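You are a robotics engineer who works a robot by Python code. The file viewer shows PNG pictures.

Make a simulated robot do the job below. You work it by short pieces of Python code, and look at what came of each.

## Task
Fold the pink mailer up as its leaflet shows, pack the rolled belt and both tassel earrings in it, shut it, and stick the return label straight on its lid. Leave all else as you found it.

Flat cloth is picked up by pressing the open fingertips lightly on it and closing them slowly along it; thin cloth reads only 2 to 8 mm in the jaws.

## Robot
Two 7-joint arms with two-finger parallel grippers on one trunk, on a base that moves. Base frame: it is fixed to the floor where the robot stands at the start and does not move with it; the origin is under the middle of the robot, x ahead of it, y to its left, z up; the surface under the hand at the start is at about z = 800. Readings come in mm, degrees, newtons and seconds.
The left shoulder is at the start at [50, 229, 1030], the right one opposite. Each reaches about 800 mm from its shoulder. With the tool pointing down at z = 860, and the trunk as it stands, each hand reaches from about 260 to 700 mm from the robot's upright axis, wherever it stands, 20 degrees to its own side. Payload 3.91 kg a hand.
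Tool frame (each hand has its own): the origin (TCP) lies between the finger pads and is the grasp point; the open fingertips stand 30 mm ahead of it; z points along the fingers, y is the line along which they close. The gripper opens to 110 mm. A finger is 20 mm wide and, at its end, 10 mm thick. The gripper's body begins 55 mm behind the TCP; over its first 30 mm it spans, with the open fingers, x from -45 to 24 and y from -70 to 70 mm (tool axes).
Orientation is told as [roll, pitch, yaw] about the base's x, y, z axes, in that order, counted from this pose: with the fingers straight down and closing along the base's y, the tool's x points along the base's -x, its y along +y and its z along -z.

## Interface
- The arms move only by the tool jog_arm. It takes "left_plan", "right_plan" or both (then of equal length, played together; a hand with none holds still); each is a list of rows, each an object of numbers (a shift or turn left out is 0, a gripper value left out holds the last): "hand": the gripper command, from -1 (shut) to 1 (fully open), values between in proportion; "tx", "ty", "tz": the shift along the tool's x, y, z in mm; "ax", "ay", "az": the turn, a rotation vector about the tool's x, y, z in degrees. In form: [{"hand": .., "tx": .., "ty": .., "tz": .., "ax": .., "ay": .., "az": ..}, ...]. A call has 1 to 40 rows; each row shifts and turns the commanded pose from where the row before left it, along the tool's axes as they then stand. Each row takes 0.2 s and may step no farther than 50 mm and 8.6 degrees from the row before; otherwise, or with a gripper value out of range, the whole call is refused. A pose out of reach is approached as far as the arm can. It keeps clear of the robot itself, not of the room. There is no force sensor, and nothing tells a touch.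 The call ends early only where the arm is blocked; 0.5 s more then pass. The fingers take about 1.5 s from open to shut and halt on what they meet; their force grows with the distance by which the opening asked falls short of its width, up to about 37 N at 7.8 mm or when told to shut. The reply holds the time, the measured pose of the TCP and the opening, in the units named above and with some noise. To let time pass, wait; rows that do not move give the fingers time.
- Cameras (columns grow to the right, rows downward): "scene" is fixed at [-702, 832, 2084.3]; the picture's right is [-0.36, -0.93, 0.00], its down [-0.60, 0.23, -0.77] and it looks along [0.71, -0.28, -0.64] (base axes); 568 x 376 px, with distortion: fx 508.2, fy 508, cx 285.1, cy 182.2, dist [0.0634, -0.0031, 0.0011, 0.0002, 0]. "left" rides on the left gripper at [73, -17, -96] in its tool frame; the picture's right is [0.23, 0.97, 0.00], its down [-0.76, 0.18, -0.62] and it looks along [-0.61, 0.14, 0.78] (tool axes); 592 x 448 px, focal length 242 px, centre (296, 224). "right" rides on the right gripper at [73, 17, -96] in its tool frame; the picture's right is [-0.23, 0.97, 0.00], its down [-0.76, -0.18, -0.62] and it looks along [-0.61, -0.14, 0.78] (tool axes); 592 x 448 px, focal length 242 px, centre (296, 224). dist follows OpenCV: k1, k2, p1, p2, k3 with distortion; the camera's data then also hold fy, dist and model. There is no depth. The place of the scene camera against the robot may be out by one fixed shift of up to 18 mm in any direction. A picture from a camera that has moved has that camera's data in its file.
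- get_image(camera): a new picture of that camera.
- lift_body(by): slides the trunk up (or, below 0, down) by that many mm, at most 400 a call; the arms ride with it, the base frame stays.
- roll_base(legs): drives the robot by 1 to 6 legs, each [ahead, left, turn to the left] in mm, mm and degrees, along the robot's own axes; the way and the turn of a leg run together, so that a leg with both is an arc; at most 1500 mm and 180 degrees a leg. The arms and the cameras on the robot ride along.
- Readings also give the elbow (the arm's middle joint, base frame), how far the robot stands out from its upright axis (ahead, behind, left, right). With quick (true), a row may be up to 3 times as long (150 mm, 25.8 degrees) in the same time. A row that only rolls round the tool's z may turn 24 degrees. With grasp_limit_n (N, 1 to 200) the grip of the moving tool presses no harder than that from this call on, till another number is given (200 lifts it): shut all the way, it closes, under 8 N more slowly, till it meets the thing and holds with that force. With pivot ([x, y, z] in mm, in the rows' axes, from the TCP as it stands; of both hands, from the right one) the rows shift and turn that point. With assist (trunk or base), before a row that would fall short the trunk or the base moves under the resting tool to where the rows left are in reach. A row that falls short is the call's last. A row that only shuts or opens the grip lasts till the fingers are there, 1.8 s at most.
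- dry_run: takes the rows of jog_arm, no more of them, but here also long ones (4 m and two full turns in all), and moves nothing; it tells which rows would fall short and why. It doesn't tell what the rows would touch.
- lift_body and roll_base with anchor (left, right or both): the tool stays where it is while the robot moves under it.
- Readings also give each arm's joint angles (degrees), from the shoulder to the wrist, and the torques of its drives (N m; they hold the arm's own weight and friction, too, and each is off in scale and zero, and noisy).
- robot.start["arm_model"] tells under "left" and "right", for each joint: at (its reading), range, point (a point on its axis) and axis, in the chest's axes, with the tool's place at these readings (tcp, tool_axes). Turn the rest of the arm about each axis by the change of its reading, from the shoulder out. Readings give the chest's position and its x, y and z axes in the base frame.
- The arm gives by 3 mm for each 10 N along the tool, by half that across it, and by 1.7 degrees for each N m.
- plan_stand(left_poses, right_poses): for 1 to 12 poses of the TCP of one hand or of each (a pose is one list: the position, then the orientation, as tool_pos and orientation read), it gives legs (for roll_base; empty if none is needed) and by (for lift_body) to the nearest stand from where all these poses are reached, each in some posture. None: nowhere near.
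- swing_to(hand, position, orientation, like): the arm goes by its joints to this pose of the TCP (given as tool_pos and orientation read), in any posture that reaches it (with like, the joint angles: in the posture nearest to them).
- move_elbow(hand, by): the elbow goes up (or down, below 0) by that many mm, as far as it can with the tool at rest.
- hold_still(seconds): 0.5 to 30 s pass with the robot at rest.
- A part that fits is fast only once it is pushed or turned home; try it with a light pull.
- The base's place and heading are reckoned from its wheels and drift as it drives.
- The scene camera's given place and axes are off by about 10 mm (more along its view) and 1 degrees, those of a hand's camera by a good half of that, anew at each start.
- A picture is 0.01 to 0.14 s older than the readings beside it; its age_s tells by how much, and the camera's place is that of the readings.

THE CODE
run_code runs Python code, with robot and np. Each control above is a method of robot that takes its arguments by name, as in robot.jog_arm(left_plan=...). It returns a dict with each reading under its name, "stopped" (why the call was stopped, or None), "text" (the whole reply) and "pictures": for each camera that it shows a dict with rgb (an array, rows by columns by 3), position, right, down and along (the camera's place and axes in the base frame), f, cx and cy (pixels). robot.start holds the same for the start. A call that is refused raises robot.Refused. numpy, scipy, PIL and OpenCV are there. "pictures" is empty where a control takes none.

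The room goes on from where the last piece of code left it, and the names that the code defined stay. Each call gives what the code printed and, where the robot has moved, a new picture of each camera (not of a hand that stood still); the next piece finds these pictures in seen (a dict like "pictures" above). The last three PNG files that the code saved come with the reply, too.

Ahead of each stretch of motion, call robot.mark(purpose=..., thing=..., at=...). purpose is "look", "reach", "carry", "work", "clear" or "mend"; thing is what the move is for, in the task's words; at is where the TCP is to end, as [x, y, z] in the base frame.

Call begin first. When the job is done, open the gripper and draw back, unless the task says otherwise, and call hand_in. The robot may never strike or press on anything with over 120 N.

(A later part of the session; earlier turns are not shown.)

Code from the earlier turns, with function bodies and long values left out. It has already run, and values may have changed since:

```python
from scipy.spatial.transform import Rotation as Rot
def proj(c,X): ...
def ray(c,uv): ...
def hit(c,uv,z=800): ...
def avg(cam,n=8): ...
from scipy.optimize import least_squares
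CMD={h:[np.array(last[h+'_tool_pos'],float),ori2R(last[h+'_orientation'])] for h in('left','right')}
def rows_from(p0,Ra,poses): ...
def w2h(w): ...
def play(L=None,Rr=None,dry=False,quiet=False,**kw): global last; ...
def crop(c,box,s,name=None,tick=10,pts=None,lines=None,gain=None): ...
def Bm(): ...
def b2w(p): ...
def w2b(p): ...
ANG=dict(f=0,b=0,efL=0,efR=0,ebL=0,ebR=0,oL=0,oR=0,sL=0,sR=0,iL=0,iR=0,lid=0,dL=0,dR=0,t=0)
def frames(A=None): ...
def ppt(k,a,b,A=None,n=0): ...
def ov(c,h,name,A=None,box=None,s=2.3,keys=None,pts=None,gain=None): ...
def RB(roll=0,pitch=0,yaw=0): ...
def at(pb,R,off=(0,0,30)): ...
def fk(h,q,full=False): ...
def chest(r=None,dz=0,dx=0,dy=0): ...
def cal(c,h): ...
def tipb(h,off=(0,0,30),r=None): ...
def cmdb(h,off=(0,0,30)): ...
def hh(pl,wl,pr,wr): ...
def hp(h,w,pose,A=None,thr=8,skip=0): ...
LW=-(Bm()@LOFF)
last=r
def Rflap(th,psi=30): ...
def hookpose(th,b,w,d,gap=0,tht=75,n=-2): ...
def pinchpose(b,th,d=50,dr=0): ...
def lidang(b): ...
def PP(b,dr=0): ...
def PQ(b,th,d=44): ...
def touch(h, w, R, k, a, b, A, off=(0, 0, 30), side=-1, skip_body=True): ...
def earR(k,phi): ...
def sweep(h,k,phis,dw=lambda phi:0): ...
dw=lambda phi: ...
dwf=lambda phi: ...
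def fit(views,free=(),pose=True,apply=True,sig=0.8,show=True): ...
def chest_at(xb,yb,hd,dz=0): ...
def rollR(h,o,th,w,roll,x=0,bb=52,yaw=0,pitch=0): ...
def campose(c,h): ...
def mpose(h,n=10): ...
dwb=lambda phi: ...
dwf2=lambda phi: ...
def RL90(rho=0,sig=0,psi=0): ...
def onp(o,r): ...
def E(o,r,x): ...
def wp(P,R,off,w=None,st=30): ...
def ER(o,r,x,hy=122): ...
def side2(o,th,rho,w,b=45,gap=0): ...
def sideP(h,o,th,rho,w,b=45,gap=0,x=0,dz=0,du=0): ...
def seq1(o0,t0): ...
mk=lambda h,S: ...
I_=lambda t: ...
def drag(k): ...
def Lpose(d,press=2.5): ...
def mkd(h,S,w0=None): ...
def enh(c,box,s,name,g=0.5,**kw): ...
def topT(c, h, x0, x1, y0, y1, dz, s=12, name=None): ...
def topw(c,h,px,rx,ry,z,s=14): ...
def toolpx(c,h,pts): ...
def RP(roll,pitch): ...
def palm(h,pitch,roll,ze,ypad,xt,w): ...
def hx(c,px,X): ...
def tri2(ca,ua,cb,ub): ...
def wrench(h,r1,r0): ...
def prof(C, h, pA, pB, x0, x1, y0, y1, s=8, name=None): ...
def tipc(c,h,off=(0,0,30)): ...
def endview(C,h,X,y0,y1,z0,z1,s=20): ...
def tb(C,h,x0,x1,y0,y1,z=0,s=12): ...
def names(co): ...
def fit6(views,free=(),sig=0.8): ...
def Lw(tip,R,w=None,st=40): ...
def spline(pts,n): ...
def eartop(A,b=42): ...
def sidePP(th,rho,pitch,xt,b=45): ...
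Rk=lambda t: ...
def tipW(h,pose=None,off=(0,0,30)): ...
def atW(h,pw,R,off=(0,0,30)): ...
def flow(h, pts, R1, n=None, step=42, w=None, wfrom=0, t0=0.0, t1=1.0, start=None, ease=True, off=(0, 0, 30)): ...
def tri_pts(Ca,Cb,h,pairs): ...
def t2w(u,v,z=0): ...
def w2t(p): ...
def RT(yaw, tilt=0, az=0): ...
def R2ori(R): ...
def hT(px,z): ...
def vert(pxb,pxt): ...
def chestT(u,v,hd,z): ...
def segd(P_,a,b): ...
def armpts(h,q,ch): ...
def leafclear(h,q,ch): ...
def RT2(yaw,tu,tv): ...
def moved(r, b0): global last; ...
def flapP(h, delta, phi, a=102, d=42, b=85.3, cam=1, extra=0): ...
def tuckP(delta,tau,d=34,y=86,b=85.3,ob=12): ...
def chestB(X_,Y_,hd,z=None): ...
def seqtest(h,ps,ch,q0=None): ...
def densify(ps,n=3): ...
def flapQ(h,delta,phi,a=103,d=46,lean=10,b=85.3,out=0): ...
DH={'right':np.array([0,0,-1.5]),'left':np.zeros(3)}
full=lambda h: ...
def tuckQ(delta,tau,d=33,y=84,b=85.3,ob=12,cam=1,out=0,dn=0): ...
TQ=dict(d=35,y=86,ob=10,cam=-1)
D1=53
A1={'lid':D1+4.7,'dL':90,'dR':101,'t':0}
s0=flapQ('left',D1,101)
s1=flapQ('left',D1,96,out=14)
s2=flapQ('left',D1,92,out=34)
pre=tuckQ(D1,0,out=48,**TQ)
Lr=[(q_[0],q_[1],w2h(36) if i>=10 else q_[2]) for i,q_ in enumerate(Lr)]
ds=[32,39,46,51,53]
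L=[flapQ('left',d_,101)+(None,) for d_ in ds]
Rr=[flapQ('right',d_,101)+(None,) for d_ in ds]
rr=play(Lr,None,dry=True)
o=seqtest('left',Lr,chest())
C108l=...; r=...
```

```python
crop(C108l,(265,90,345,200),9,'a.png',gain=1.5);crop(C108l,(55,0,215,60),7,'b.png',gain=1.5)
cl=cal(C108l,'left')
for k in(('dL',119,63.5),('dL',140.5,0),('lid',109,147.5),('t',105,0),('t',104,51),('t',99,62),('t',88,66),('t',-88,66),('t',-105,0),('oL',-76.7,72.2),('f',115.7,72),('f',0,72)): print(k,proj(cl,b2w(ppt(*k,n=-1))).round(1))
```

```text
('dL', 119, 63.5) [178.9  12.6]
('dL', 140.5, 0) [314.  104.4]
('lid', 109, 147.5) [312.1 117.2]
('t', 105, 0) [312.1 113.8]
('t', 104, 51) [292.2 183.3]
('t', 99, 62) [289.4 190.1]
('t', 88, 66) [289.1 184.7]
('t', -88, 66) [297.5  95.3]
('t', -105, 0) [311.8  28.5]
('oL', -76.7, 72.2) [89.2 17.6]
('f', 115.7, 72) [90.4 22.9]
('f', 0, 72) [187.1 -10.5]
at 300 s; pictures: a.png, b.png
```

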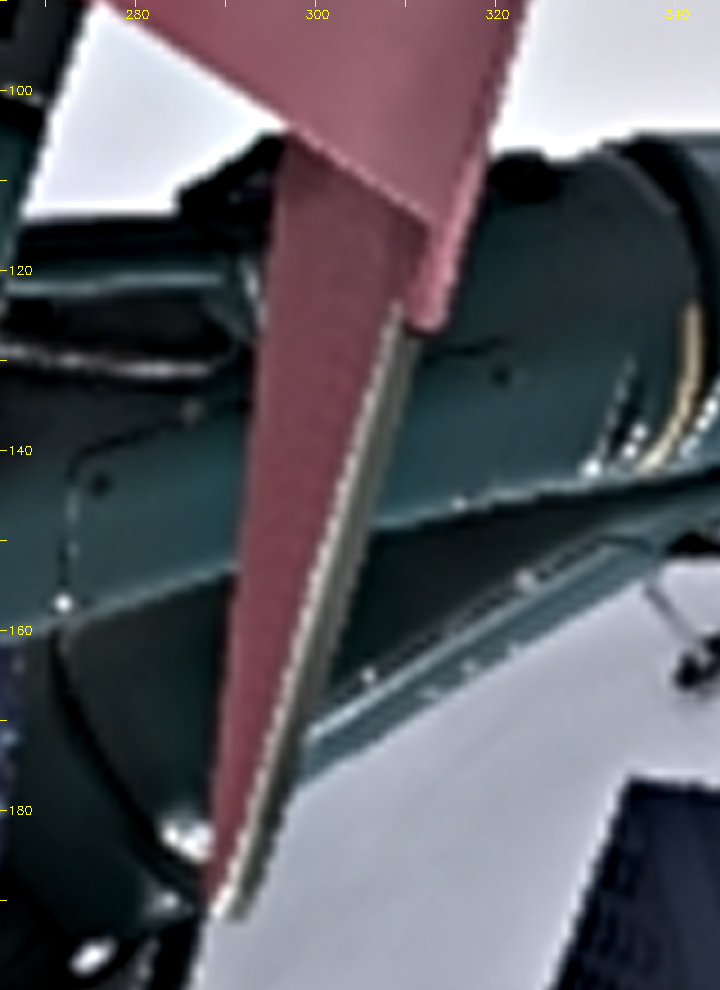

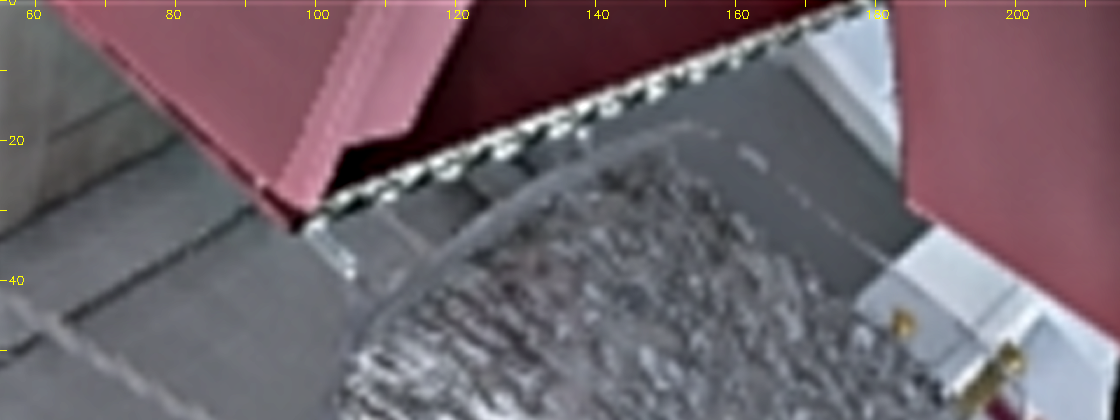

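```python
def fitT(C,h,O,free=(),rot=0.4,show=True):
    def res(p):
        A=dict(zip(free,p[6:])); F=frames(A); r=[]; c0=cal(C,h)
        Rr_=Rot.from_rotvec(np.radians(p[3:6])).as_matrix(); cb=w2b(c0['position'])
        W=lambda k:b2w(cb+Rr_@(F[k[0]][0]+k[1]*F[k[0]][1]+k[2]*F[k[0]][2]+k[3]*F[k[0]][3]+p[:3]-cb))
        for k,uv in O.items():
            if k[0]=='line':
                nrm=np.cross(W(k[1])-c0['position'],W(k[2])-c0['position']); nrm/=np.linalg.norm(nrm); r+=[ray(c0,u)@nrm*c0['f']/0.8 for u in uv]
            else: r+=list((proj(c0,W(k))-np.array(uv))/0.8)
        return np.r_[r,p[:3]/20,p[3:6]/rot,[(p[6+i]-ANG[k])/10 for i,k in enumerate(free)]]
    s=least_squares(res,np.r_[np.zeros(6),[ANG[k] for k in free]],loss='soft_l1'); sd=np.sqrt(np.diag(np.linalg.inv(s.jac.T@s.jac)))
    print('shift',s.x[:3].round(1),'+-',sd[:3].round(1),'rot',s.x[3:6].round(2),{k:'%.1f+-%.1f'%(s.x[6+i],sd[6+i]) for i,k in enumerate(free)})
    if show: print(s.fun.round(1))
    return s.x
OL={('dL',119,63.5,-2):(184.3,29),('dL',140.5,0,-2):(313,114.5),('lid',109,147.5,-1):(312.5,126.3),('t',105,0,-1):(310.3,124.5),('t',99,62,-1):(290,192),
    ('f',115.7,72,-1):(98,32),('oL',-76.7,72.2,-2):(95,28.5),('line',('f',115.7,72,-1),('f',-115.7,72,-1)):[(140,15.5),(176,1.5)],
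    ('line',('t',88,66,0),('t',-88,66,0)):[(296.3,106),(292,150)]}
fitT(C108l,'left',OL,free=('t','dL'));fitT(C108l,'left',OL,free=('t','dL','lid'));
```

```text
shift [-2.5 -0.6  4.9] +- [0.8 0.7 0.9] rot [ 0.05 -1.31  0.03] {'t': '-1.7+-0.7', 'dL': '89.7+-1.7'}
[-0.9 -4.2  0.3  0.8 -1.7 -0.3  1.1 -2.4 -0.3  3.5 -0.1  0.7  1.   0.3 -0.   0.3  0.1 -0.1 -0.1 -0.   0.2  0.1 -3.3  0.1 -0.2 -0. ]
shift [-4.  -2.5  3.8] +- [0.9 0.8 1. ] rot [-0.07 -1.24  0.09] {'t': '-0.8+-0.8', 'dL': '88.8+-1.0', 'lid': '57.1+-0.2'}
[ 0.1  0.1  0.3  0.3 -1.6 -0.9  1.2 -2.9 -0.4  2.3 -0.6  0.5  0.5  0.1  0.   0.3 -0.1 -0.1 -0.2 -0.1  0.2 -0.2 -3.1  0.2 -0.1 -0.1 -0.1]
at 300 s; pictures: none, as the robot has not moved
```

```python
DH['left']=np.array([-3.2,-1.2,4.3]); TQ=dict(d=36,y=86,ob=10,cam=-1)
L=[tuckQ(53,0,out=o_,**TQ)+(w2h(w_),) for o_,w_ in((34,32),(16,24),(4,18),(0,14))]; L.append(L[-1][:2]+(-1,))
rr=play(L,None,dry=True)
if 'every row' in rr[0]['text']:
    robot.mark(purpose='reach',thing='tuck flap',at=[float(v) for v in L[-1][0]])
    r=play(L,None,grasp_limit_n=24); print(tipb('left'),cmdb('left'),[ (k,w2b(r[k]).round()) for k in r if 'elbow' in k])
    C109l=avg('left',6); C109r=avg('right',4)
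    ov(C109l,'left','a.png',box=(0,0,592,330),s=2.0); ov(C109r,'right','b.png',box=(0,0,592,330),s=2.0)
```

```text
left every row is in reach
left pos [ 580.5 -153.5  984.3] ori [97.7, -36.6, 178.3] w 1.6 | err [-0.1 -2.2 -1.1] [-0.2  0.3 -0. ] q [96, 35, -137, 86, -147, -76, 170]
right pos [ 630.2 -361.2  912.8] ori [-18.3, 60.9, 168.3] w 2.3 | err [-0.2  1.6 -0. ] [-0.   0.3  0.2] q [98, 17, -136, 136, -157, 106, 155]
t 302.1 stopped None chest [217.6, -381.5, 1151.0]
[-68.36466829  82.70978805 185.94140304] [-67.87281     84.8        186.99059289] [('left_elbow', array([-236.,  408.,  360.])), ('right_elbow', array([ -63., -274.,  374.]))]
at 302 s; pictures: scene, left, a.png, b.png
```

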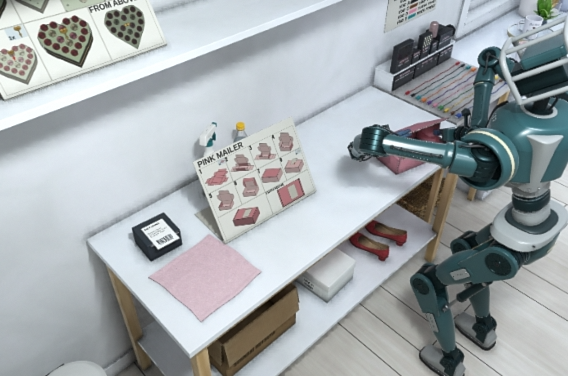

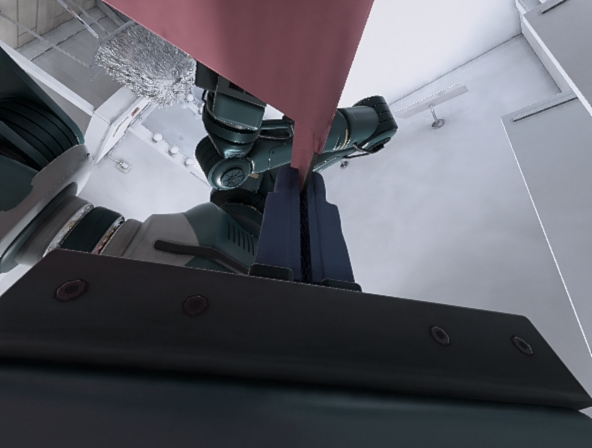

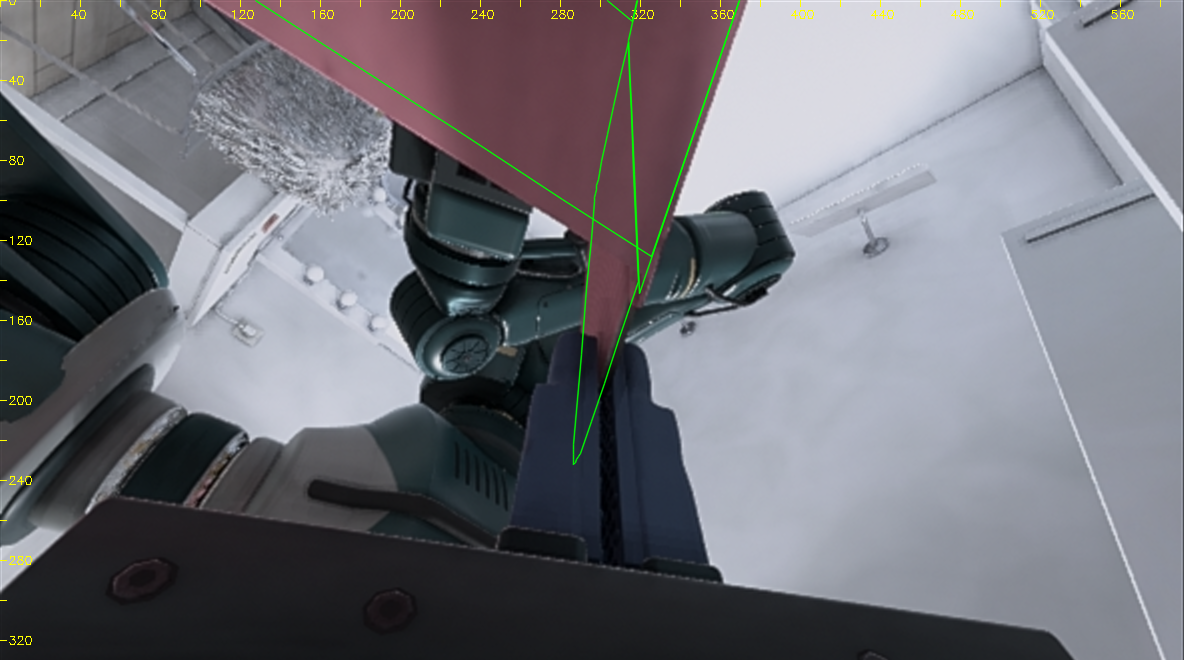

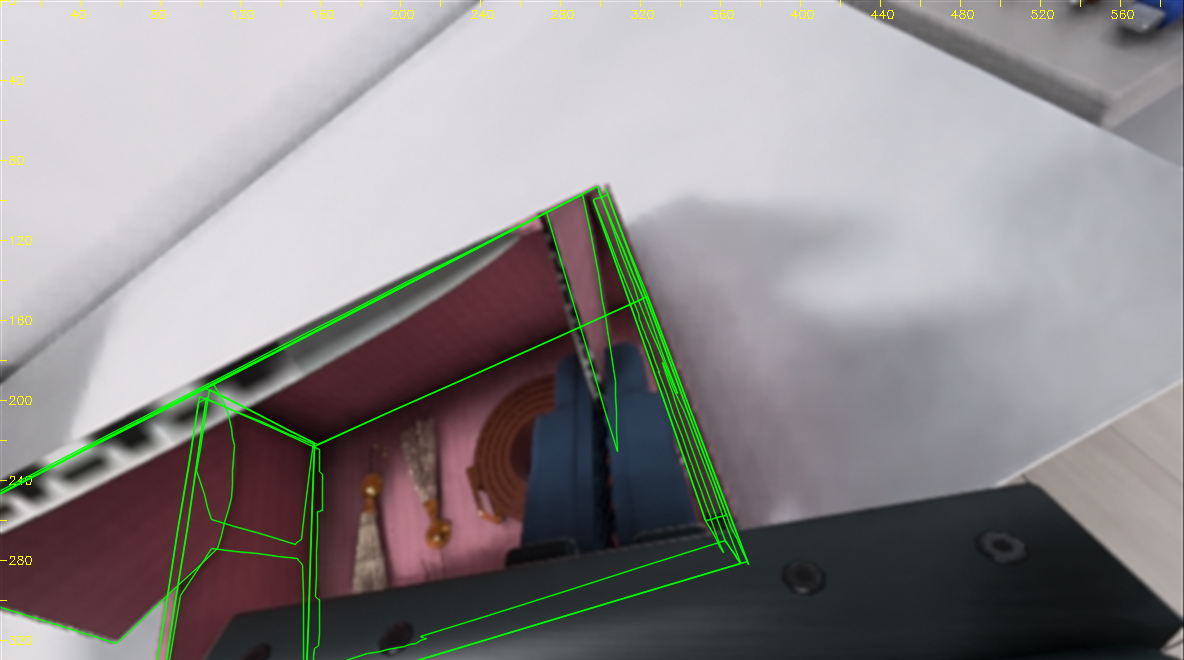

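```python
crop(C109l,(275,105,350,200),10,'a.png',gain=2.5)
cl=cal(C109l,'left'); pl,Rl=campose(C109l,'left')
def inplane(uv,yt=0):
    d_=ray(cl,uv); o_=cl['position']-LW; t_=(yt-Rl[:,1]@(o_-pl))/(Rl[:,1]@d_); return Rl.T@(o_+t_*d_-pl)
for k in(('dL',140.5,0),('lid',109,147.5),('t',105,0),('t',104,20)):
    X_=b2w(ppt(*k,n=-1)+DH['left']); print(k,proj(cl,X_).round(1),(Rl.T@(X_-LW-pl)).round(1))
```

```text
('dL', 140.5, 0) [325.2 142.6] [37.7  0.7 -4.7]
('lid', 109, 147.5) [321.7 158.4] [30.9  1.7 -2.5]
('t', 105, 0) [321.4 152.4] [31.6  1.7  1.5]
('t', 104, 20) [307.7 189.4] [12.1  1.6  6. ]
at 302 s; pictures: a.png
```

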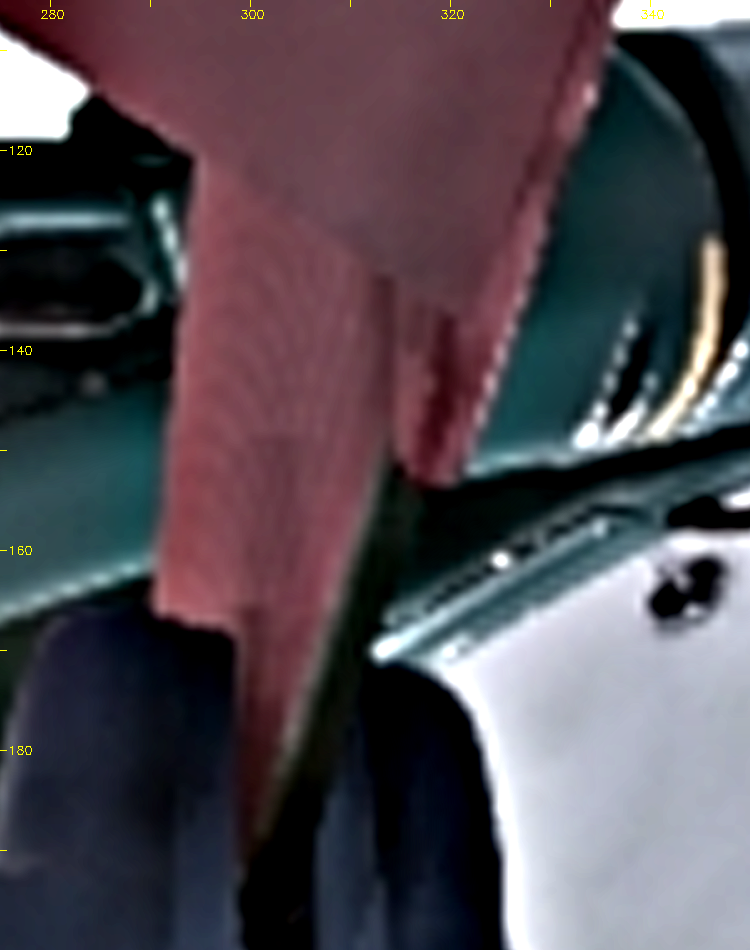

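```python
DH['left']=np.array([-1.6,-3.5,3.1]); TQ=dict(d=37,y=88.3,ob=10,cam=-1)
print('now',(tuckQ(53,0,d=38,y=88.3,ob=10,cam=-1)[0]-CMD['left'][0]).round(1))
# real overlap now 22 mm: model y=82.5 in this hand's own frame
DH['left']=np.array([-1.6,2.3,3.1]); print((tuckQ(53,0,d=38,y=82.5,ob=10,cam=-1)[0]-CMD['left'][0]).round(1))
TQ=dict(d=37,y=89.5,ob=10,cam=-1)
g0=tuckQ(53,0,**TQ); print('shift in tool',(CMD['left'][1].T@(g0[0]-CMD['left'][0])).round(1))
Lg=[g0+(w2h(7),),g0+(-1,)]
A1={'lid':57.7,'dL':90,'dR':90,'t':0}
s0=CMD['right']; s1=flapQ('right',53,96,out=14); s2=flapQ('right',53,92,out=34)
RPz=RB(0,22,188)
Rr=[(s0[0],s0[1],w2h(14)),s1+(w2h(20),),s2+(None,)]+flow('right',b2w([[-70,-140,128],[-52,-152,172],[-22,-105,198],[-20,-45,188]]),RPz,start=s2,n=11,t0=0.15,t1=0.9,ease=True)
Rr=[(q_[0],q_[1],w2h(1) if i>=9 else q_[2]) for i,q_ in enumerate(Rr)]
taus=np.r_[4,np.linspace(11,95,12),100]; dls=np.interp(taus,[0,60,100],[53,53,56])
L=[g0+(None,)]*6+[tuckQ(d_,t_,**TQ)+(None,) for d_,t_ in zip(dls,taus)]
tt=np.r_[np.zeros(6),taus]; dd=np.r_[np.full(6,53),dls]
for i in range(len(L)):
    a_=Rr[min(i,len(Rr)-1)]; A_={**A1,'t':tt[i],'lid':dd[i]+4.7}
    print(i,w2b(tipW('right',a_[:2])).round(),hp('right',20 if i<10 else 2,a_[:2],A=A_,thr=22),hp('left',2,(L[i][0]-Bm()@DH['left'],L[i][1]),A=A_,thr=10),hh(L[i],2,a_,20)[0])
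Rr2=Rr+[Rr[-1][:2]+(None,)]*(len(L)-len(Rr))
r=robot.dry_run(left_plan=rows_from(*CMD['left'],Lg+L),right_plan=rows_from(*CMD['right'],[(s0[0],s0[1],None)]*2+Rr2)); print(r['text'])
```

```text
now [0. 0. 0.]
[0. 0. 0.]
shift in tool [-0.2  0.  -7.1]
0 [ -28. -101.   96.] {'t': (20.1, 7), 'efR': (15.3, 0), 'oR': (11.0, 0), 'sR': (10.6, 0), 'iR': (11.7, 0), 'dR': (-1.1, 0)} {'t': (1.0, 2)} 140.4
1 [ -41. -105.  102.] {'oR': (18.5, 0), 'sR': (17.8, 0), 'iR': (18.9, 0), 'dR': (3.8, 0)} {'t': (1.0, 2)} 146.0
2 [ -59. -108.  111.] {'dR': (14.0, 0)} {'t': (1.0, 2)} 153.1
3 [ -63. -117.  114.] {'dR': (16.1, 2)} {'t': (1.0, 2)} 163.0
4 [ -70. -136.  124.] {} {'t': (1.0, 2)} 181.8
5 [ -68. -149.  141.] {} {'t': (1.0, 2)} 195.0
6 [ -59. -153.  160.] {} {'t': (1.0, 0)} 200.8
7 [ -48. -150.  177.] {} {'t': (1.0, 0)} 198.7
8 [ -36. -136.  190.] {'t': (21.8, 2)} {'t': (1.0, 0)} 189.1
9 [ -27. -118.  196.] {} {'t': (1.0, 2)} 176.0
10 [-20. -98. 198.] {} {'t': (1.0, 0)} 162.2
11 [-18. -76. 196.] {} {'t': (1.0, 2)} 148.6
12 [-19. -55. 191.] {} {'t': (1.0, 0)} 133.2
13 [-20. -45. 188.] {} {'t': (1.0, 0)} 123.4
14 [-20. -45. 188.] {} {'t': (1.0, 0)} 124.3
15 [-20. -45. 188.] {} {'t': (1.0, 0), 'dL': (9.8, 3)} 125.6
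16 [-20. -45. 188.] {} {'t': (1.0, 0), 'dL': (6.9, 3)} 126.8
17 [-20. -45. 188.] {} {'t': (1.0, 0), 'dL': (4.7, 3)} 128.0
18 [-20. -45. 188.] {} {'t': (1.0, 0), 'dL': (2.5, 2)} 128.9
19 [-20. -45. 188.] {} {'t': (1.0, 0), 'dL': (0.4, 2)} 129.5
right hand would fall short: row 6, 7, 8, 9, 10 (row 6: joint 4 at its end (1 is at the shoulder); short by 5.0 mm and 0.0 degrees; another posture of the arm reaches the last pose; with assist the robot looks for a place from which the rows are in reach)
at 302 s; pictures: scene
```

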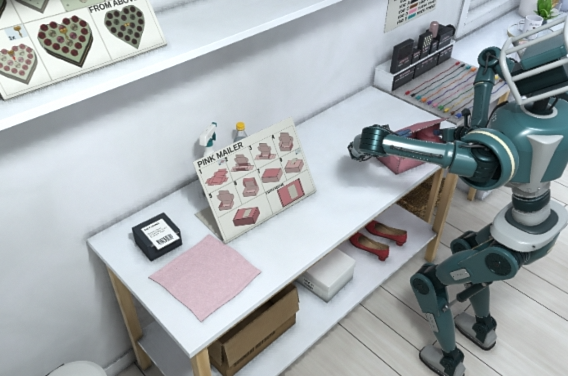

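```python
s1=flapQ('right',53,96,out=13,lean=9); s2=flapQ('right',53,92,out=29,lean=4,d=49)
Rr=[(s0[0],s0[1],w2h(14)),s1+(w2h(20),),s2+(None,)]+flow('right',b2w([[-64,-138,124],[-46,-153,168],[-20,-105,198],[-20,-45,188]]),RPz,start=s2,n=11,t0=0.0,t1=0.72,ease=True)
Rr=[(q_[0],q_[1],w2h(1) if i>=9 else q_[2]) for i,q_ in enumerate(Rr)]
L=[g0+(None,)]*7+[tuckQ(d_,t_,**TQ)+(None,) for d_,t_ in zip(dls,taus)]
tt=np.r_[np.zeros(7),taus]; dd=np.r_[np.full(7,53),dls]
for i in range(len(Rr)):
    a_=Rr[i]; A_={**A1,'t':tt[i],'lid':dd[i]+4.7}
    print(i,w2b(tipW('right',a_[:2])).round(),hp('right',20 if i<10 else 2,a_[:2],A=A_,thr=22))
Rr2=Rr+[Rr[-1][:2]+(None,)]*(len(L)-len(Rr))
r=robot.dry_run(left_plan=rows_from(*CMD['left'],Lg+L),right_plan=rows_from(*CMD['right'],[(s0[0],s0[1],None)]*2+Rr2)); print(r['text'])
o=seqtest('right',Rr,chest()); print([int(a_[0][3]) for a_ in o])
```

```text
0 [ -28. -101.   96.] {'t': (20.1, 7), 'efR': (15.3, 0), 'oR': (11.0, 0), 'sR': (10.6, 0), 'iR': (11.7, 0), 'dR': (-1.1, 0)}
1 [ -40. -105.  101.] {'oR': (18.3, 0), 'sR': (17.6, 0), 'iR': (18.8, 0), 'dR': (3.8, 0)}
2 [ -55. -108.  109.] {'dR': (10.1, 0)}
3 [ -59. -118.  112.] {'dR': (9.6, 2)}
4 [ -64. -136.  122.] {'dR': (18.0, 2)}
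5 [ -61. -149.  138.] {}
6 [ -52. -154.  157.] {}
7 [ -41. -150.  175.] {}
8 [ -31. -136.  188.] {'t': (21.3, 2)}
9 [ -23. -118.  196.] {}
10 [-19. -97. 198.] {}
11 [-18. -76. 196.] {}
12 [-19. -55. 191.] {}
13 [-20. -45. 188.] {}
right hand would fall short: row 6, 7, 8, 9, 10 (row 6: joint 4 at its end (1 is at the shoulder); short by 9.0 mm and 3.0 degrees; another posture of the arm reaches the last pose; with assist the robot looks for a place from which the rows are in reach)
[136, 139, 143, 144, 144, 144, 144, 144, 138, 132, 126, 123, 121, 120]
at 302 s; pictures: scene
```

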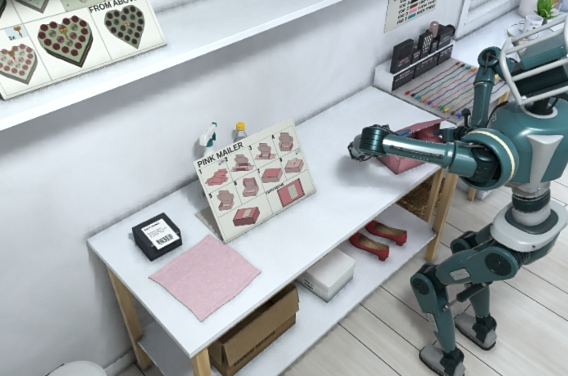

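```python
o_,C_=chest(); pp,RR,pts,axs=fk('right',last['right_joint angles'],True)
sh=w2b(C_@pts[1]+o_); wr=w2b(C_@pts[5]+o_); print('shoulder',sh.round(),'wrist',wr.round(),np.linalg.norm(wr-sh).round(),'wrist in tool',(RR.T@(pts[5]-pp)).round(),R2ori(Bm().T@CMD['right'][1]).round())
WT=RR.T@(pts[5]-pp)
wd=lambda q_:np.linalg.norm(w2b(q_[0]+q_[1]@WT)-sh).round()
print([wd(q_) for q_ in Rr])
def Rw(R,rz=0,ry=0): return Bm()@Rot.from_euler('yz',[ry,rz],degrees=True).as_matrix()@Bm().T@R
s1=flapQ('right',53,96,out=13); s2=flapQ('right',53,92,out=29,d=47)
keys=[s2]+[(at(t_,R_),R_) for t_,R_ in(([-59,-135,116],Rw(s2[1],-9,0)),([-46,-158,140],Rw(s2[1],-16,-2)),([-24,-156,175],Rw(s2[1],-14,2)),([-10,-115,196],Rw(s2[1],-4,12)),([-18,-50,190],Rw(s2[1],8,30)))]
for k_ in keys: print(wd(k_),R2ori(Bm().T@k_[1]).round(),(Bm().T@k_[1][:,2]).round(2),hp('right',20,k_,A=A1,thr=25))
```

```text
shoulder [-370. -255.  348.] wrist [-223.  -93.  197.] 266.0 wrist in tool [   0.    0. -190.] [-18.  61. 157.]
[np.float64(265.0), np.float64(250.0), np.float64(231.0), np.float64(218.0), np.float64(200.0), np.float64(193.0), np.float64(203.0), np.float64(225.0), np.float64(254.0), np.float64(285.0), np.float64(312.0), np.float64(323.0), np.float64(333.0), np.float64(337.0)]
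236.0 [ -4.  63. 176.] [ 0.89 -0.01 -0.45] {'sR': (24.8, 0), 'dR': (10.6, 0)}
233.0 [ -4.  63. 167.] [ 0.88 -0.15 -0.45] {'dR': (11.4, 2)}
233.0 [ -4.  65. 159.] [ 0.87 -0.26 -0.42] {'t': (5.8, 4)}
227.0 [ -3.  61. 162.] [ 0.85 -0.22 -0.48] {'t': (1.7, 4)}
245.0 [ -2.  51. 173.] [ 0.77 -0.06 -0.63] {'t': (18.1, 4)}
302.0 [  -1.   33. -174.] [ 0.54  0.07 -0.84] {'lid': (24.9, 2), 't': (23.6, 2)}
at 302 s; pictures: none, as the robot has not moved
```

```python
R3=Rw(s2[1],-5,-0.5); R4=Rw(s2[1],-11,-1.5)
Rr=[(s0[0],s0[1],w2h(14)),s1+(w2h(20),),s2+(None,),(at([-58,-126,113],R3),R3,None),(at([-59,-146,116],R4),R4,w2h(10))]
print([wd(q_) for q_ in Rr])
L=[g0+(None,)]*5+[tuckQ(d_,t_,**TQ)+(None,) for d_,t_ in zip(dls,taus)]
tt=np.r_[np.zeros(5),taus]; dd=np.r_[np.full(5,53),dls]
for i in range(len(L)):
    a_=Rr[min(i,len(Rr)-1)]; A_={**A1,'t':tt[i],'lid':dd[i]+4.7}
    print(i,w2b(tipW('right',a_[:2])).round(),hp('right',20 if i<5 else 10,a_[:2],A=A_,thr=30))
for dl_ in(60,65,70): print(dl_,hp('right',10,Rr[-1][:2],A={**A1,'t':100,'lid':dl_+4.7},thr=30))
Rr2=Rr+[Rr[-1][:2]+(None,)]*(len(L)-len(Rr))
r=robot.dry_run(left_plan=rows_from(*CMD['left'],Lg+L),right_plan=rows_from(*CMD['right'],[(s0[0],s0[1],None)]*2+Rr2)); print(r['text'])
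```

```text
[np.float64(265.0), np.float64(252.0), np.float64(236.0), np.float64(232.0), np.float64(233.0)]
0 [ -28. -101.   96.] {'t': (20.1, 7), 'efR': (15.3, 0), 'oR': (11.0, 0), 'sR': (10.6, 0), 'iR': (11.7, 0), 'dR': (-1.1, 0)}
1 [ -40. -105.  101.] {'efR': (22.2, 0), 'oR': (18.0, 0), 'sR': (17.3, 0), 'iR': (18.5, 0), 'dR': (3.8, 0)}
2 [ -55. -108.  108.] {'efR': (29.0, 0), 'oR': (25.3, 0), 'sR': (24.8, 0), 'iR': (26.0, 0), 'dR': (10.6, 0)}
3 [ -58. -126.  113.] {'dR': (9.2, 2)}
4 [ -59. -146.  116.] {'dR': (19.1, 2)}
5 [ -59. -146.  116.] {'dR': (23.7, 2)}
6 [ -59. -146.  116.] {'t': (22.4, 4), 'dR': (23.7, 2)}
7 [ -59. -146.  116.] {'t': (15.1, 4), 'dR': (23.7, 2)}
8 [ -59. -146.  116.] {'t': (11.7, 4), 'dR': (23.7, 2)}
9 [ -59. -146.  116.] {'t': (13.9, 4), 'dR': (23.7, 2)}
10 [ -59. -146.  116.] {'t': (17.6, 4), 'dR': (23.7, 2)}
11 [ -59. -146.  116.] {'t': (17.9, 3), 'dR': (23.7, 2)}
12 [ -59. -146.  116.] {'t': (17.4, 3), 'dR': (23.7, 2)}
13 [ -59. -146.  116.] {'t': (17.7, 3), 'dR': (23.7, 2)}
14 [ -59. -146.  116.] {'t': (18.0, 3), 'dR': (23.7, 2)}
15 [ -59. -146.  116.] {'t': (18.7, 3), 'dR': (23.8, 2)}
16 [ -59. -146.  116.] {'t': (21.1, 3), 'dR': (23.8, 2)}
17 [ -59. -146.  116.] {'t': (24.5, 2), 'dR': (23.8, 2)}
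18 [ -59. -146.  116.] {'t': (25.3, 2), 'dR': (23.8, 2)}
60 {'t': (25.3, 2), 'dR': (23.6, 2)}
65 {'lid': (23.8, 2), 't': (25.2, 2), 'dR': (22.8, 2)}
70 {'lid': (21.8, 2), 't': (24.9, 2), 'dR': (21.9, 2)}
every row is in reach
at 302 s; pictures: scene
```

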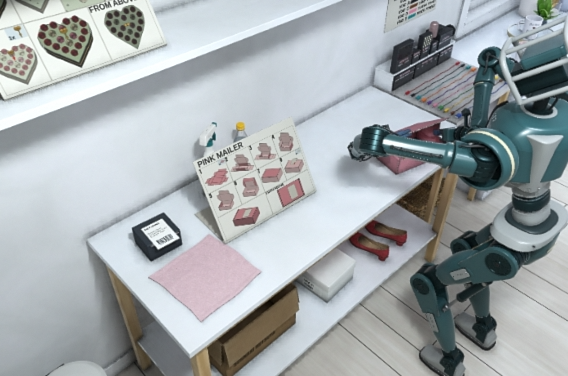

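```python
robot.mark(purpose='reach',thing='tuck flap',at=[float(v) for v in g0[0]])
r=play(Lg,None,grasp_limit_n=24)
C110l=avg('left',4)
if 0.8<r['left_gripper_width']<4:
    taus=np.r_[4,np.linspace(11,94,12),99]; dls=np.interp(taus,[0,60,99],[53,53,56])
    L=[g0+(None,)]*5+[tuckQ(d_,t_,**TQ)+(None,) for d_,t_ in zip(dls,taus)]
    robot.mark(purpose='work',thing='tuck flap',at=[float(v) for v in L[-1][0]])
    r=play(L,Rr); print(tipb('left'),cmdb('left'),[ (k,w2b(r[k]).round()) for k in r if 'elbow' in k])
    ANG.update(lid=56+4.7,t=99,dR=90)
    C111l=avg('left',6); C111r=avg('right',6)
    ov(C111l,'left','a.png',box=(0,0,592,330),s=2.0); ov(C111r,'right','b.png',box=(0,0,592,330),s=2.0)
```

```text
left pos [ 580.8 -145.4  984.7] ori [97.4, -36.4, 178.6] w 2.0 | err [ 0.8 -1.1 -0.1] [0.  0.1 0.1] q [96, 36, -137, 85, -148, -77, 170]
right pos [ 630.2 -361.2  912.8] ori [-18.4, 61.0, 168.2] w 2.3 | err [-0.2  1.6 -0. ] [0.  0.2 0.2] q [98, 17, -136, 136, -157, 106, 155]
t 303.5 stopped None chest [217.6, -381.5, 1151.0]
left pos [ 585.5 -144.9  929.1] ori [69.4, 62.6, 168.4] w 2.0 | err [-0.4 -1.7 -1.1] [0.2 0.6 0.3] q [91, 40, -128, 87, -165, -61, 78]
right pos [ 608.2 -408.3  932. ] ori [-3.7, 64.5, 175.7] w 9.7 | err [ 0.2 -0.  -0.3] [-0.  -0.1  0.3] q [102, 12, -139, 143, -144, 115, 163]
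t 307.9 stopped None chest [217.7, -381.4, 1150.7]
[-59.76789623  90.21169165 122.65688599] [-59.15123435  91.8        123.92908404] [('left_elbow', array([-252.,  427.,  343.])), ('right_elbow', array([ -62., -244.,  398.]))]
at 308 s; pictures: scene, right, left, a.png, b.png
```

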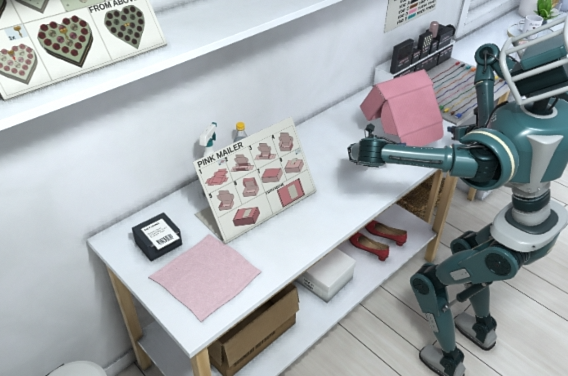

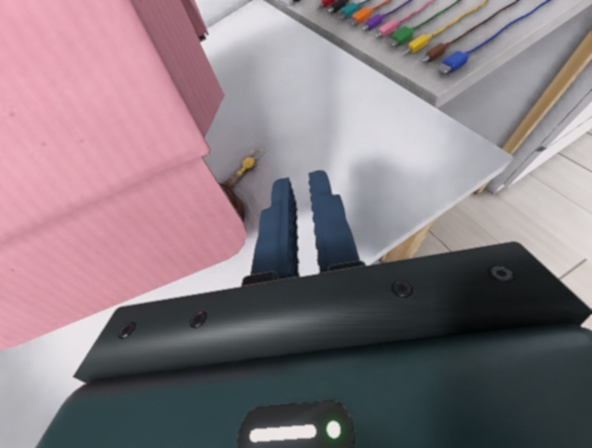

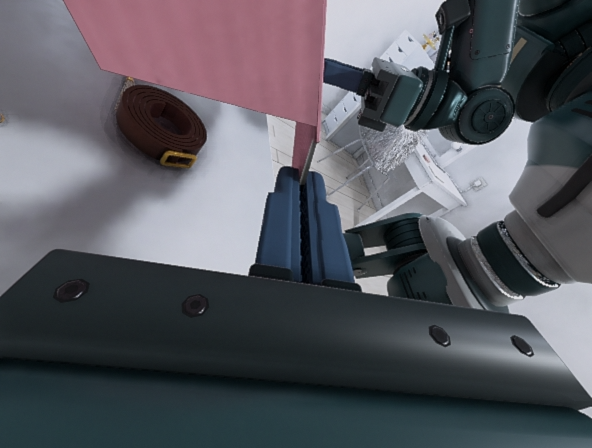

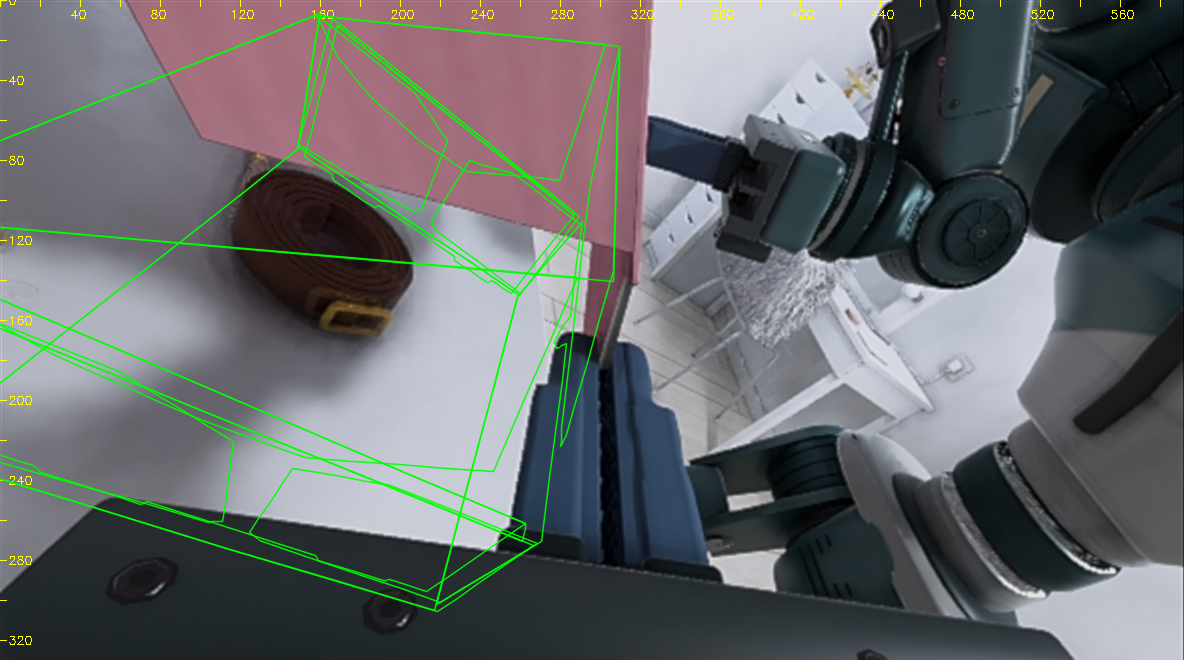

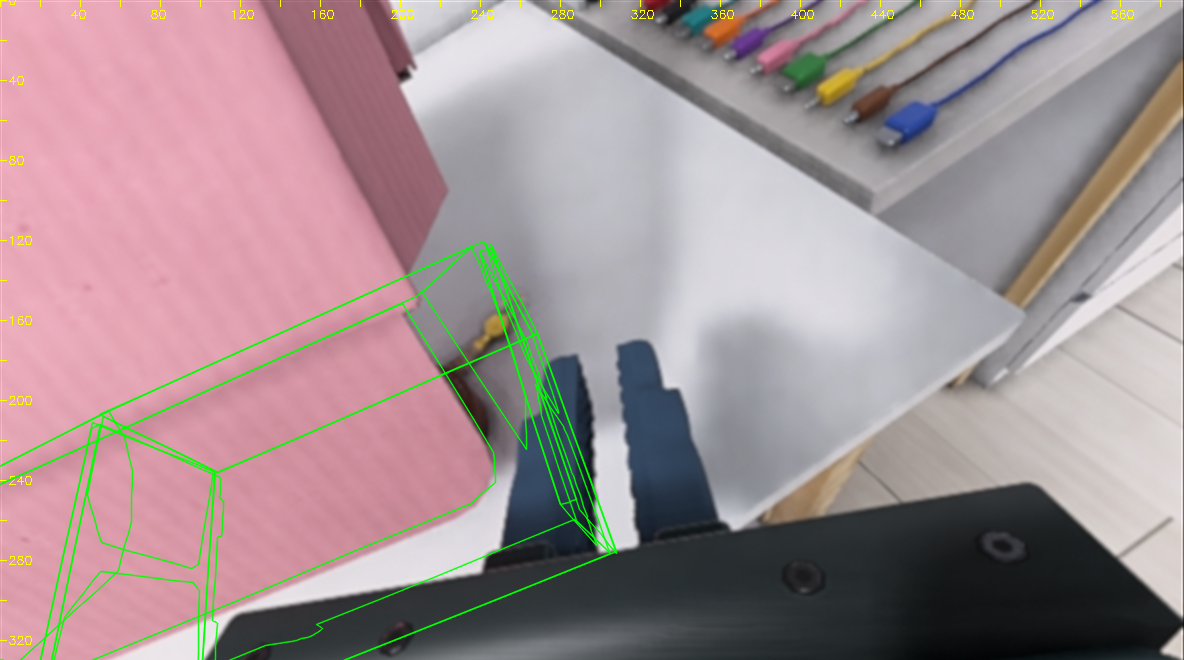

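```python
S111=avg('scene',10)
crop(S111,(330,50,490,200),6.5,'a.png',gain=1.3)
crop(C111l,(0,0,340,230),3.4,'b.png')
crop(C111r,(100,0,340,260),4,'c.png')
```

```text
at 308 s; pictures: a.png, b.png, c.png
```

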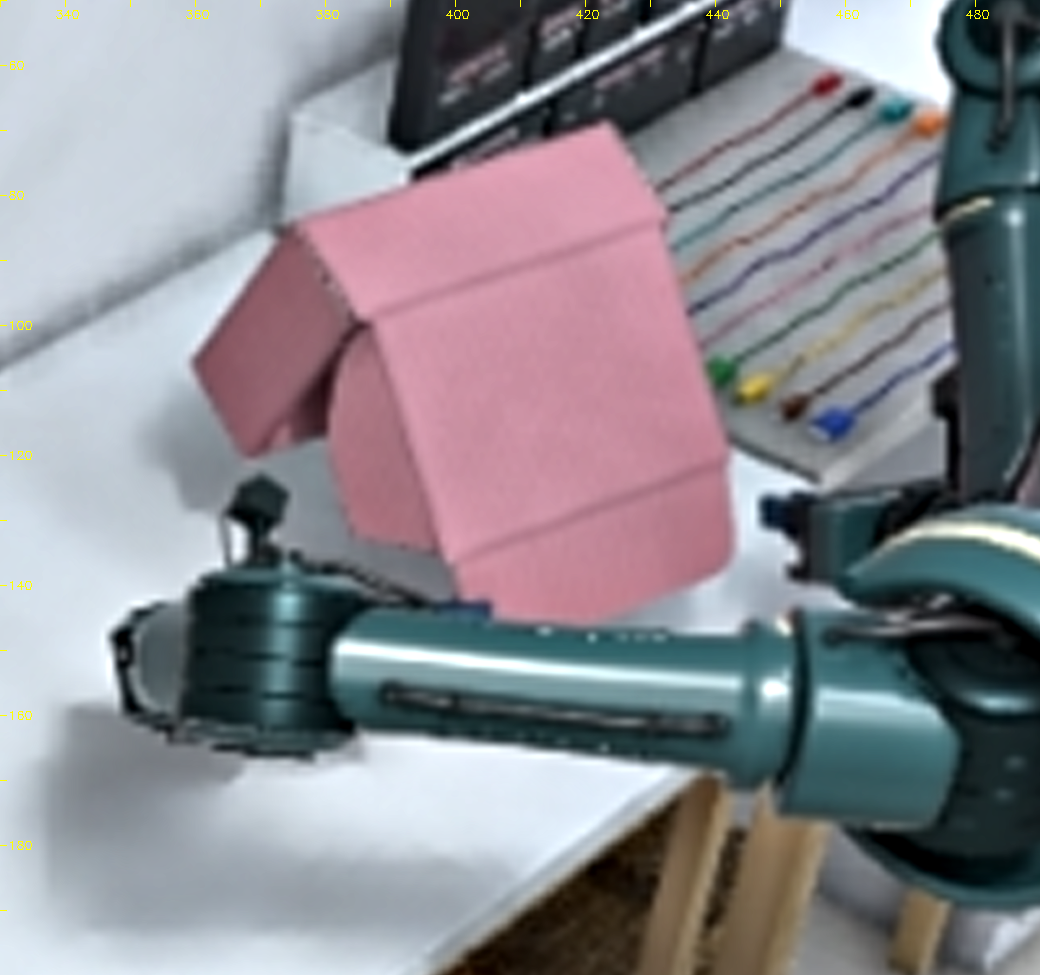

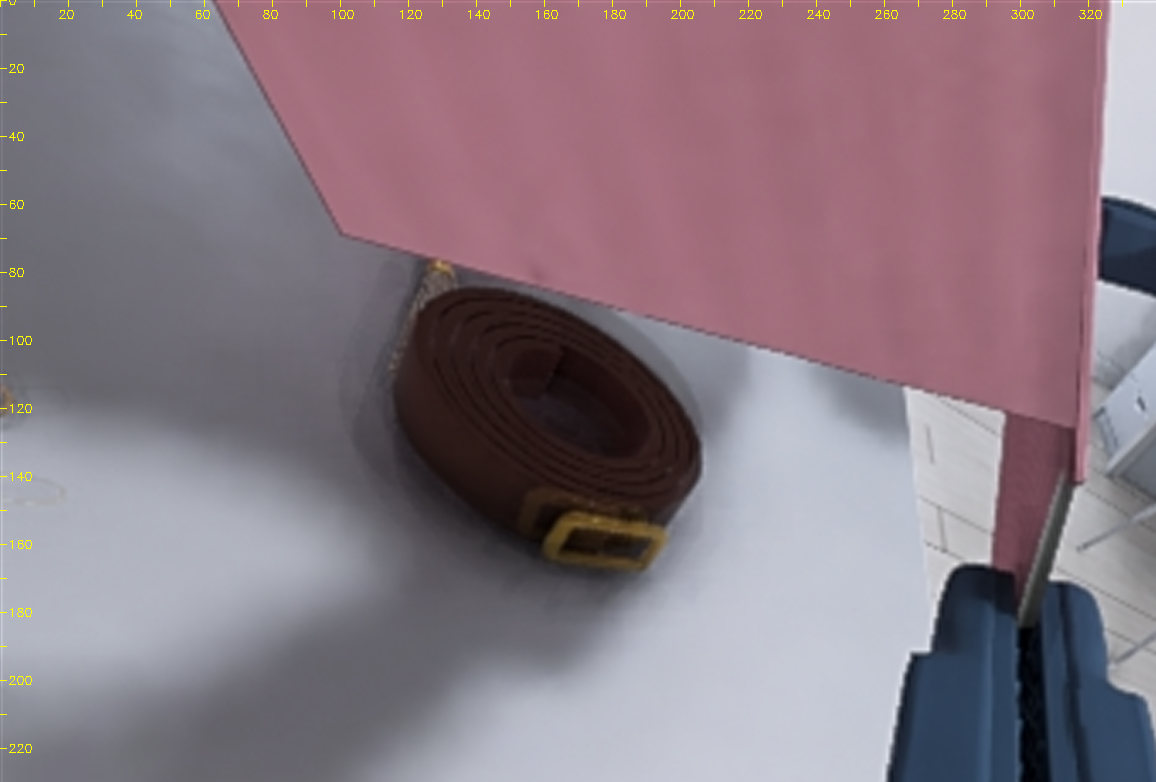

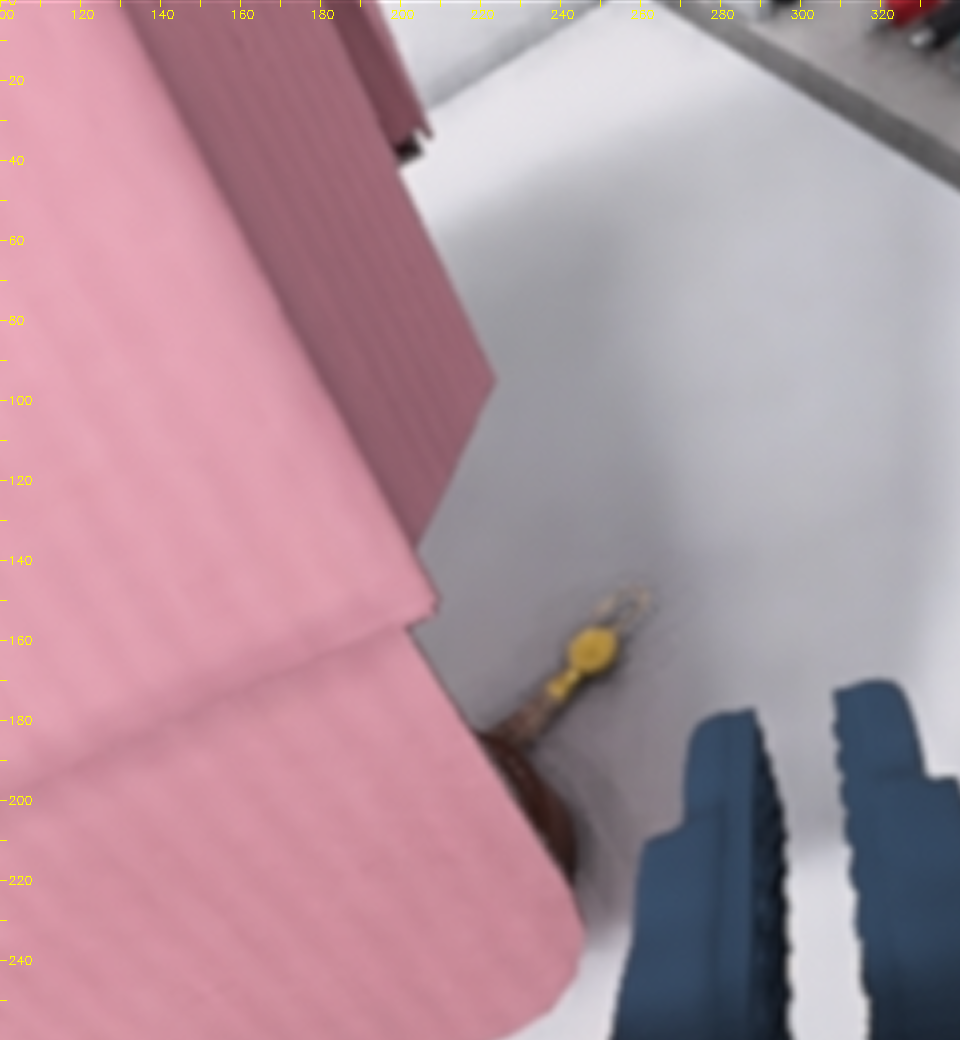

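```python
cl=cal(C111l,'left'); cr=cal(C111r,'right'); zt=800.4
for nm,uv,z in(('belt top c',(164,114),22),('belt top l',(121,96),22),('belt top r',(205,136),22),('buckle',(177,160),11),('eA cone',(128,79),6),('eA wide',(114,108),6),('eB bead',(0,118),6),('eB hook',(18,145),1),('eB hook2',(2,143),1)):
    p_=hit(cl,uv,zt+z); print('L',nm,w2b(p_).round(),w2t(p_)[:2].round())
for nm,uv,z in(('eA bead',(248,162),7),('eA hook',(261,148),1),('eA cone',(238,173),6),('belt edge',(243,212),22),('belt edge',(222,184),22),('table corner',(512,157),0),('table right edge',(440,107),0),('table front',(380,258),0)):
    p_=hit(cr,uv,zt+z); print('R',nm,w2b(p_).round(),w2t(p_)[:2].round())
for nm,t_ in(('leaf',(625,-61)),('leaf2',(646,359)),('edge',(397,-500)),('edge',(397,-200)),('edge',(397,0))): print(nm,w2b(t2w(*t_,800)).round())
```

```text
L belt top c [ 33. -40.  19.] [ 549. -528.]
L belt top l [ 67. -29.  19.] [ 584. -524.]
L belt top r [ -8. -45.  19.] [ 507. -525.]
L buckle [ 3. -2.  8.] [ 526. -485.]
L eA cone [ 82. -81.   3.] [ 589. -578.]
L eA wide [ 70. -28.   3.] [ 587. -524.]
L eB bead [107.  41.   3.] [ 636. -463.]
L eB hook [91. 51. -2.] [ 622. -450.]
L eB hook2 [97. 55. -2.] [ 629. -447.]
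R eA bead [ 93. -96.   4.] [ 597. -594.]
R eA hook [ 113. -117.   -2.] [ 612. -619.]
R eA cone [ 83. -79.   3.] [ 590. -576.]
R belt edge [ 12. -77.  19.] [ 521. -561.]
R belt edge [ 62. -60.  19.] [ 573. -554.]
R table corner [ -40. -353.   -3.] [ 418. -822.]
R table right edge [  56. -336.   -3.] [ 515. -824.]
R table front [ -85. -189.   -3.] [ 404. -653.]
leaf [ 20. 433.  -3.]
leaf2 [-39. 850.  -3.]
edge [-121.  -41.   -3.]
edge [-178.  254.   -3.]
edge [-215.  450.   -3.]
at 308 s; pictures: none, as the robot has not moved
```

```python
def Fmat(F): return np.c_[F[1],F[2],F[3]]
TUCK0=frames({'lid':60.7,'t':99})['t']
def hang(A,T0=None):
    # rigid map (Q,t) that puts the model's tuck flap on the held one
    T0=T0 or TUCK0; F=frames(A)['t']; Q=Fmat(T0)@np.linalg.inv(Fmat(F)); return Q,T0[0]-Q@F[0]
OR={('dR',119,63.5,-2):(224,95),('dR',140.5,0,-2):(203,138),('lid',-109,147.5,-2):(209,152),('line',('lid',-109,0,-2),('lid',-109,147,-2)):[(131,0),(170,72)],('line',('dR',65,63.5,-2),('dR',119,63.5,-2)):[(184,2)],('oR',-76.7,72.2,-2):(207.5,34)}
OL={('dL',119,63.5,-2):(100,69),('dL',140.5,0,-2):(315.5,126),('line',('dL',65,63.5,-2),('dL',119,63.5,-2)):[(62.5,0)],('line',('lid',109,0,-2),('lid',109,147,-2)):[(325,0)]}
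OS={('b',115.7,0,-2):(376,84),('b',-115.7,0,-2):(423,69),('b',115.7,71.7,-2):(385,99),('b',-115.7,71.7,-2):(432.5,83),('oL',-76.7,0,-2):(359.5,106),('oL',-76.7,72.2,-2):(368,120),('lid',109,147.5,-2):(399,136.5),('lid',-109,147.5,-2):(441.5,120)}
def res(p):
    A=dict(t=p[0],lid=p[1],dL=p[2],dR=p[3]); F=frames(A); Q,t_=hang(A); r=[]
    Q2=Rot.from_rotvec(np.radians(p[13:16])).as_matrix(); g_=np.array([-59,90,123.])
    for i,(C,h,O) in enumerate(((C111l,'left',OL),(C111r,'right',OR),(S111,'scene',OS))):
        c0=cal(C,h); d=p[4+3*i:7+3*i]; r+=list(d/(4,3,15)[i])
        W=lambda k:b2w(Q2@(Q@(F[k[0]][0]+k[1]*F[k[0]][1]+k[2]*F[k[0]][2]+k[3]*F[k[0]][3])+t_-g_)+g_+d)
        for k,uv in O.items():
            if k[0]=='line':
                nrm=np.cross(W(k[1])-c0['position'],W(k[2])-c0['position']); nrm/=np.linalg.norm(nrm); r+=[ray(c0,u)@nrm*c0['f']/1.0 for u in uv]
            else: r+=list((proj(c0,W(k))-np.array(uv))/(1.5 if h!='scene' else 0.7))
    return np.r_[r,p[13:16]/3]
s=least_squares(res,np.r_[15,20,45,45,np.zeros(12)],loss='soft_l1'); print(s.x.round(1)); print(s.fun.round(1))
AH=dict(t=s.x[0],lid=s.x[1],dL=s.x[2],dR=s.x[3]); Q,t_=hang(AH)
for k in(('base',118,75),('base',118,-75),('f',115,72),('b',115,71.7),('dL',119,63.5),('dL',65,63.5),('t',104,66)): print(k,(Q@ppt(*k,AH)+t_).round())
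print(np.degrees(Rot.from_matrix(Q).as_rotvec()))
```

```text
[14.1 26.  79.9 81.7 -3.1 -2.4 -0.3  1.9  0.6  1.2 -3.7 -5.1 11.1  0.7 -0.4 -0.8]
[-0.8 -0.6 -0.1 -0.2  0.  -0.9  0.   0.2  0.5  0.6  0.2  0.4  0.8  0.1  2.3 -1.2  0.   0.  -0.5 -1.7 -0.4  1.7 -0.3 -0.2 -0.3  0.7  0.5  0.1 -1.2  0.5  1.9
 -0.3 -0.4  0.3 -0.9 -0.5 -0.7  0.8  0.5 -0.7  0.4 -0.1  0.2 -0.1 -0.3]
('base', 118, 75) [117. 118. 298.]
('base', 118, -75) [191. 118. 168.]
('f', 115, 72) [131. 115. 128.]
('b', 115, 71.7) [ 52. 115. 268.]
('dL', 119, 63.5) [ 25. 120. 137.]
('dL', 65, 63.5) [ 60. 120. 179.]
('t', 104, 66) [-69. 104.  94.]
[  -0.         -119.62735636   -0.        ]
at 308 s; pictures: none, as the robot has not moved
```

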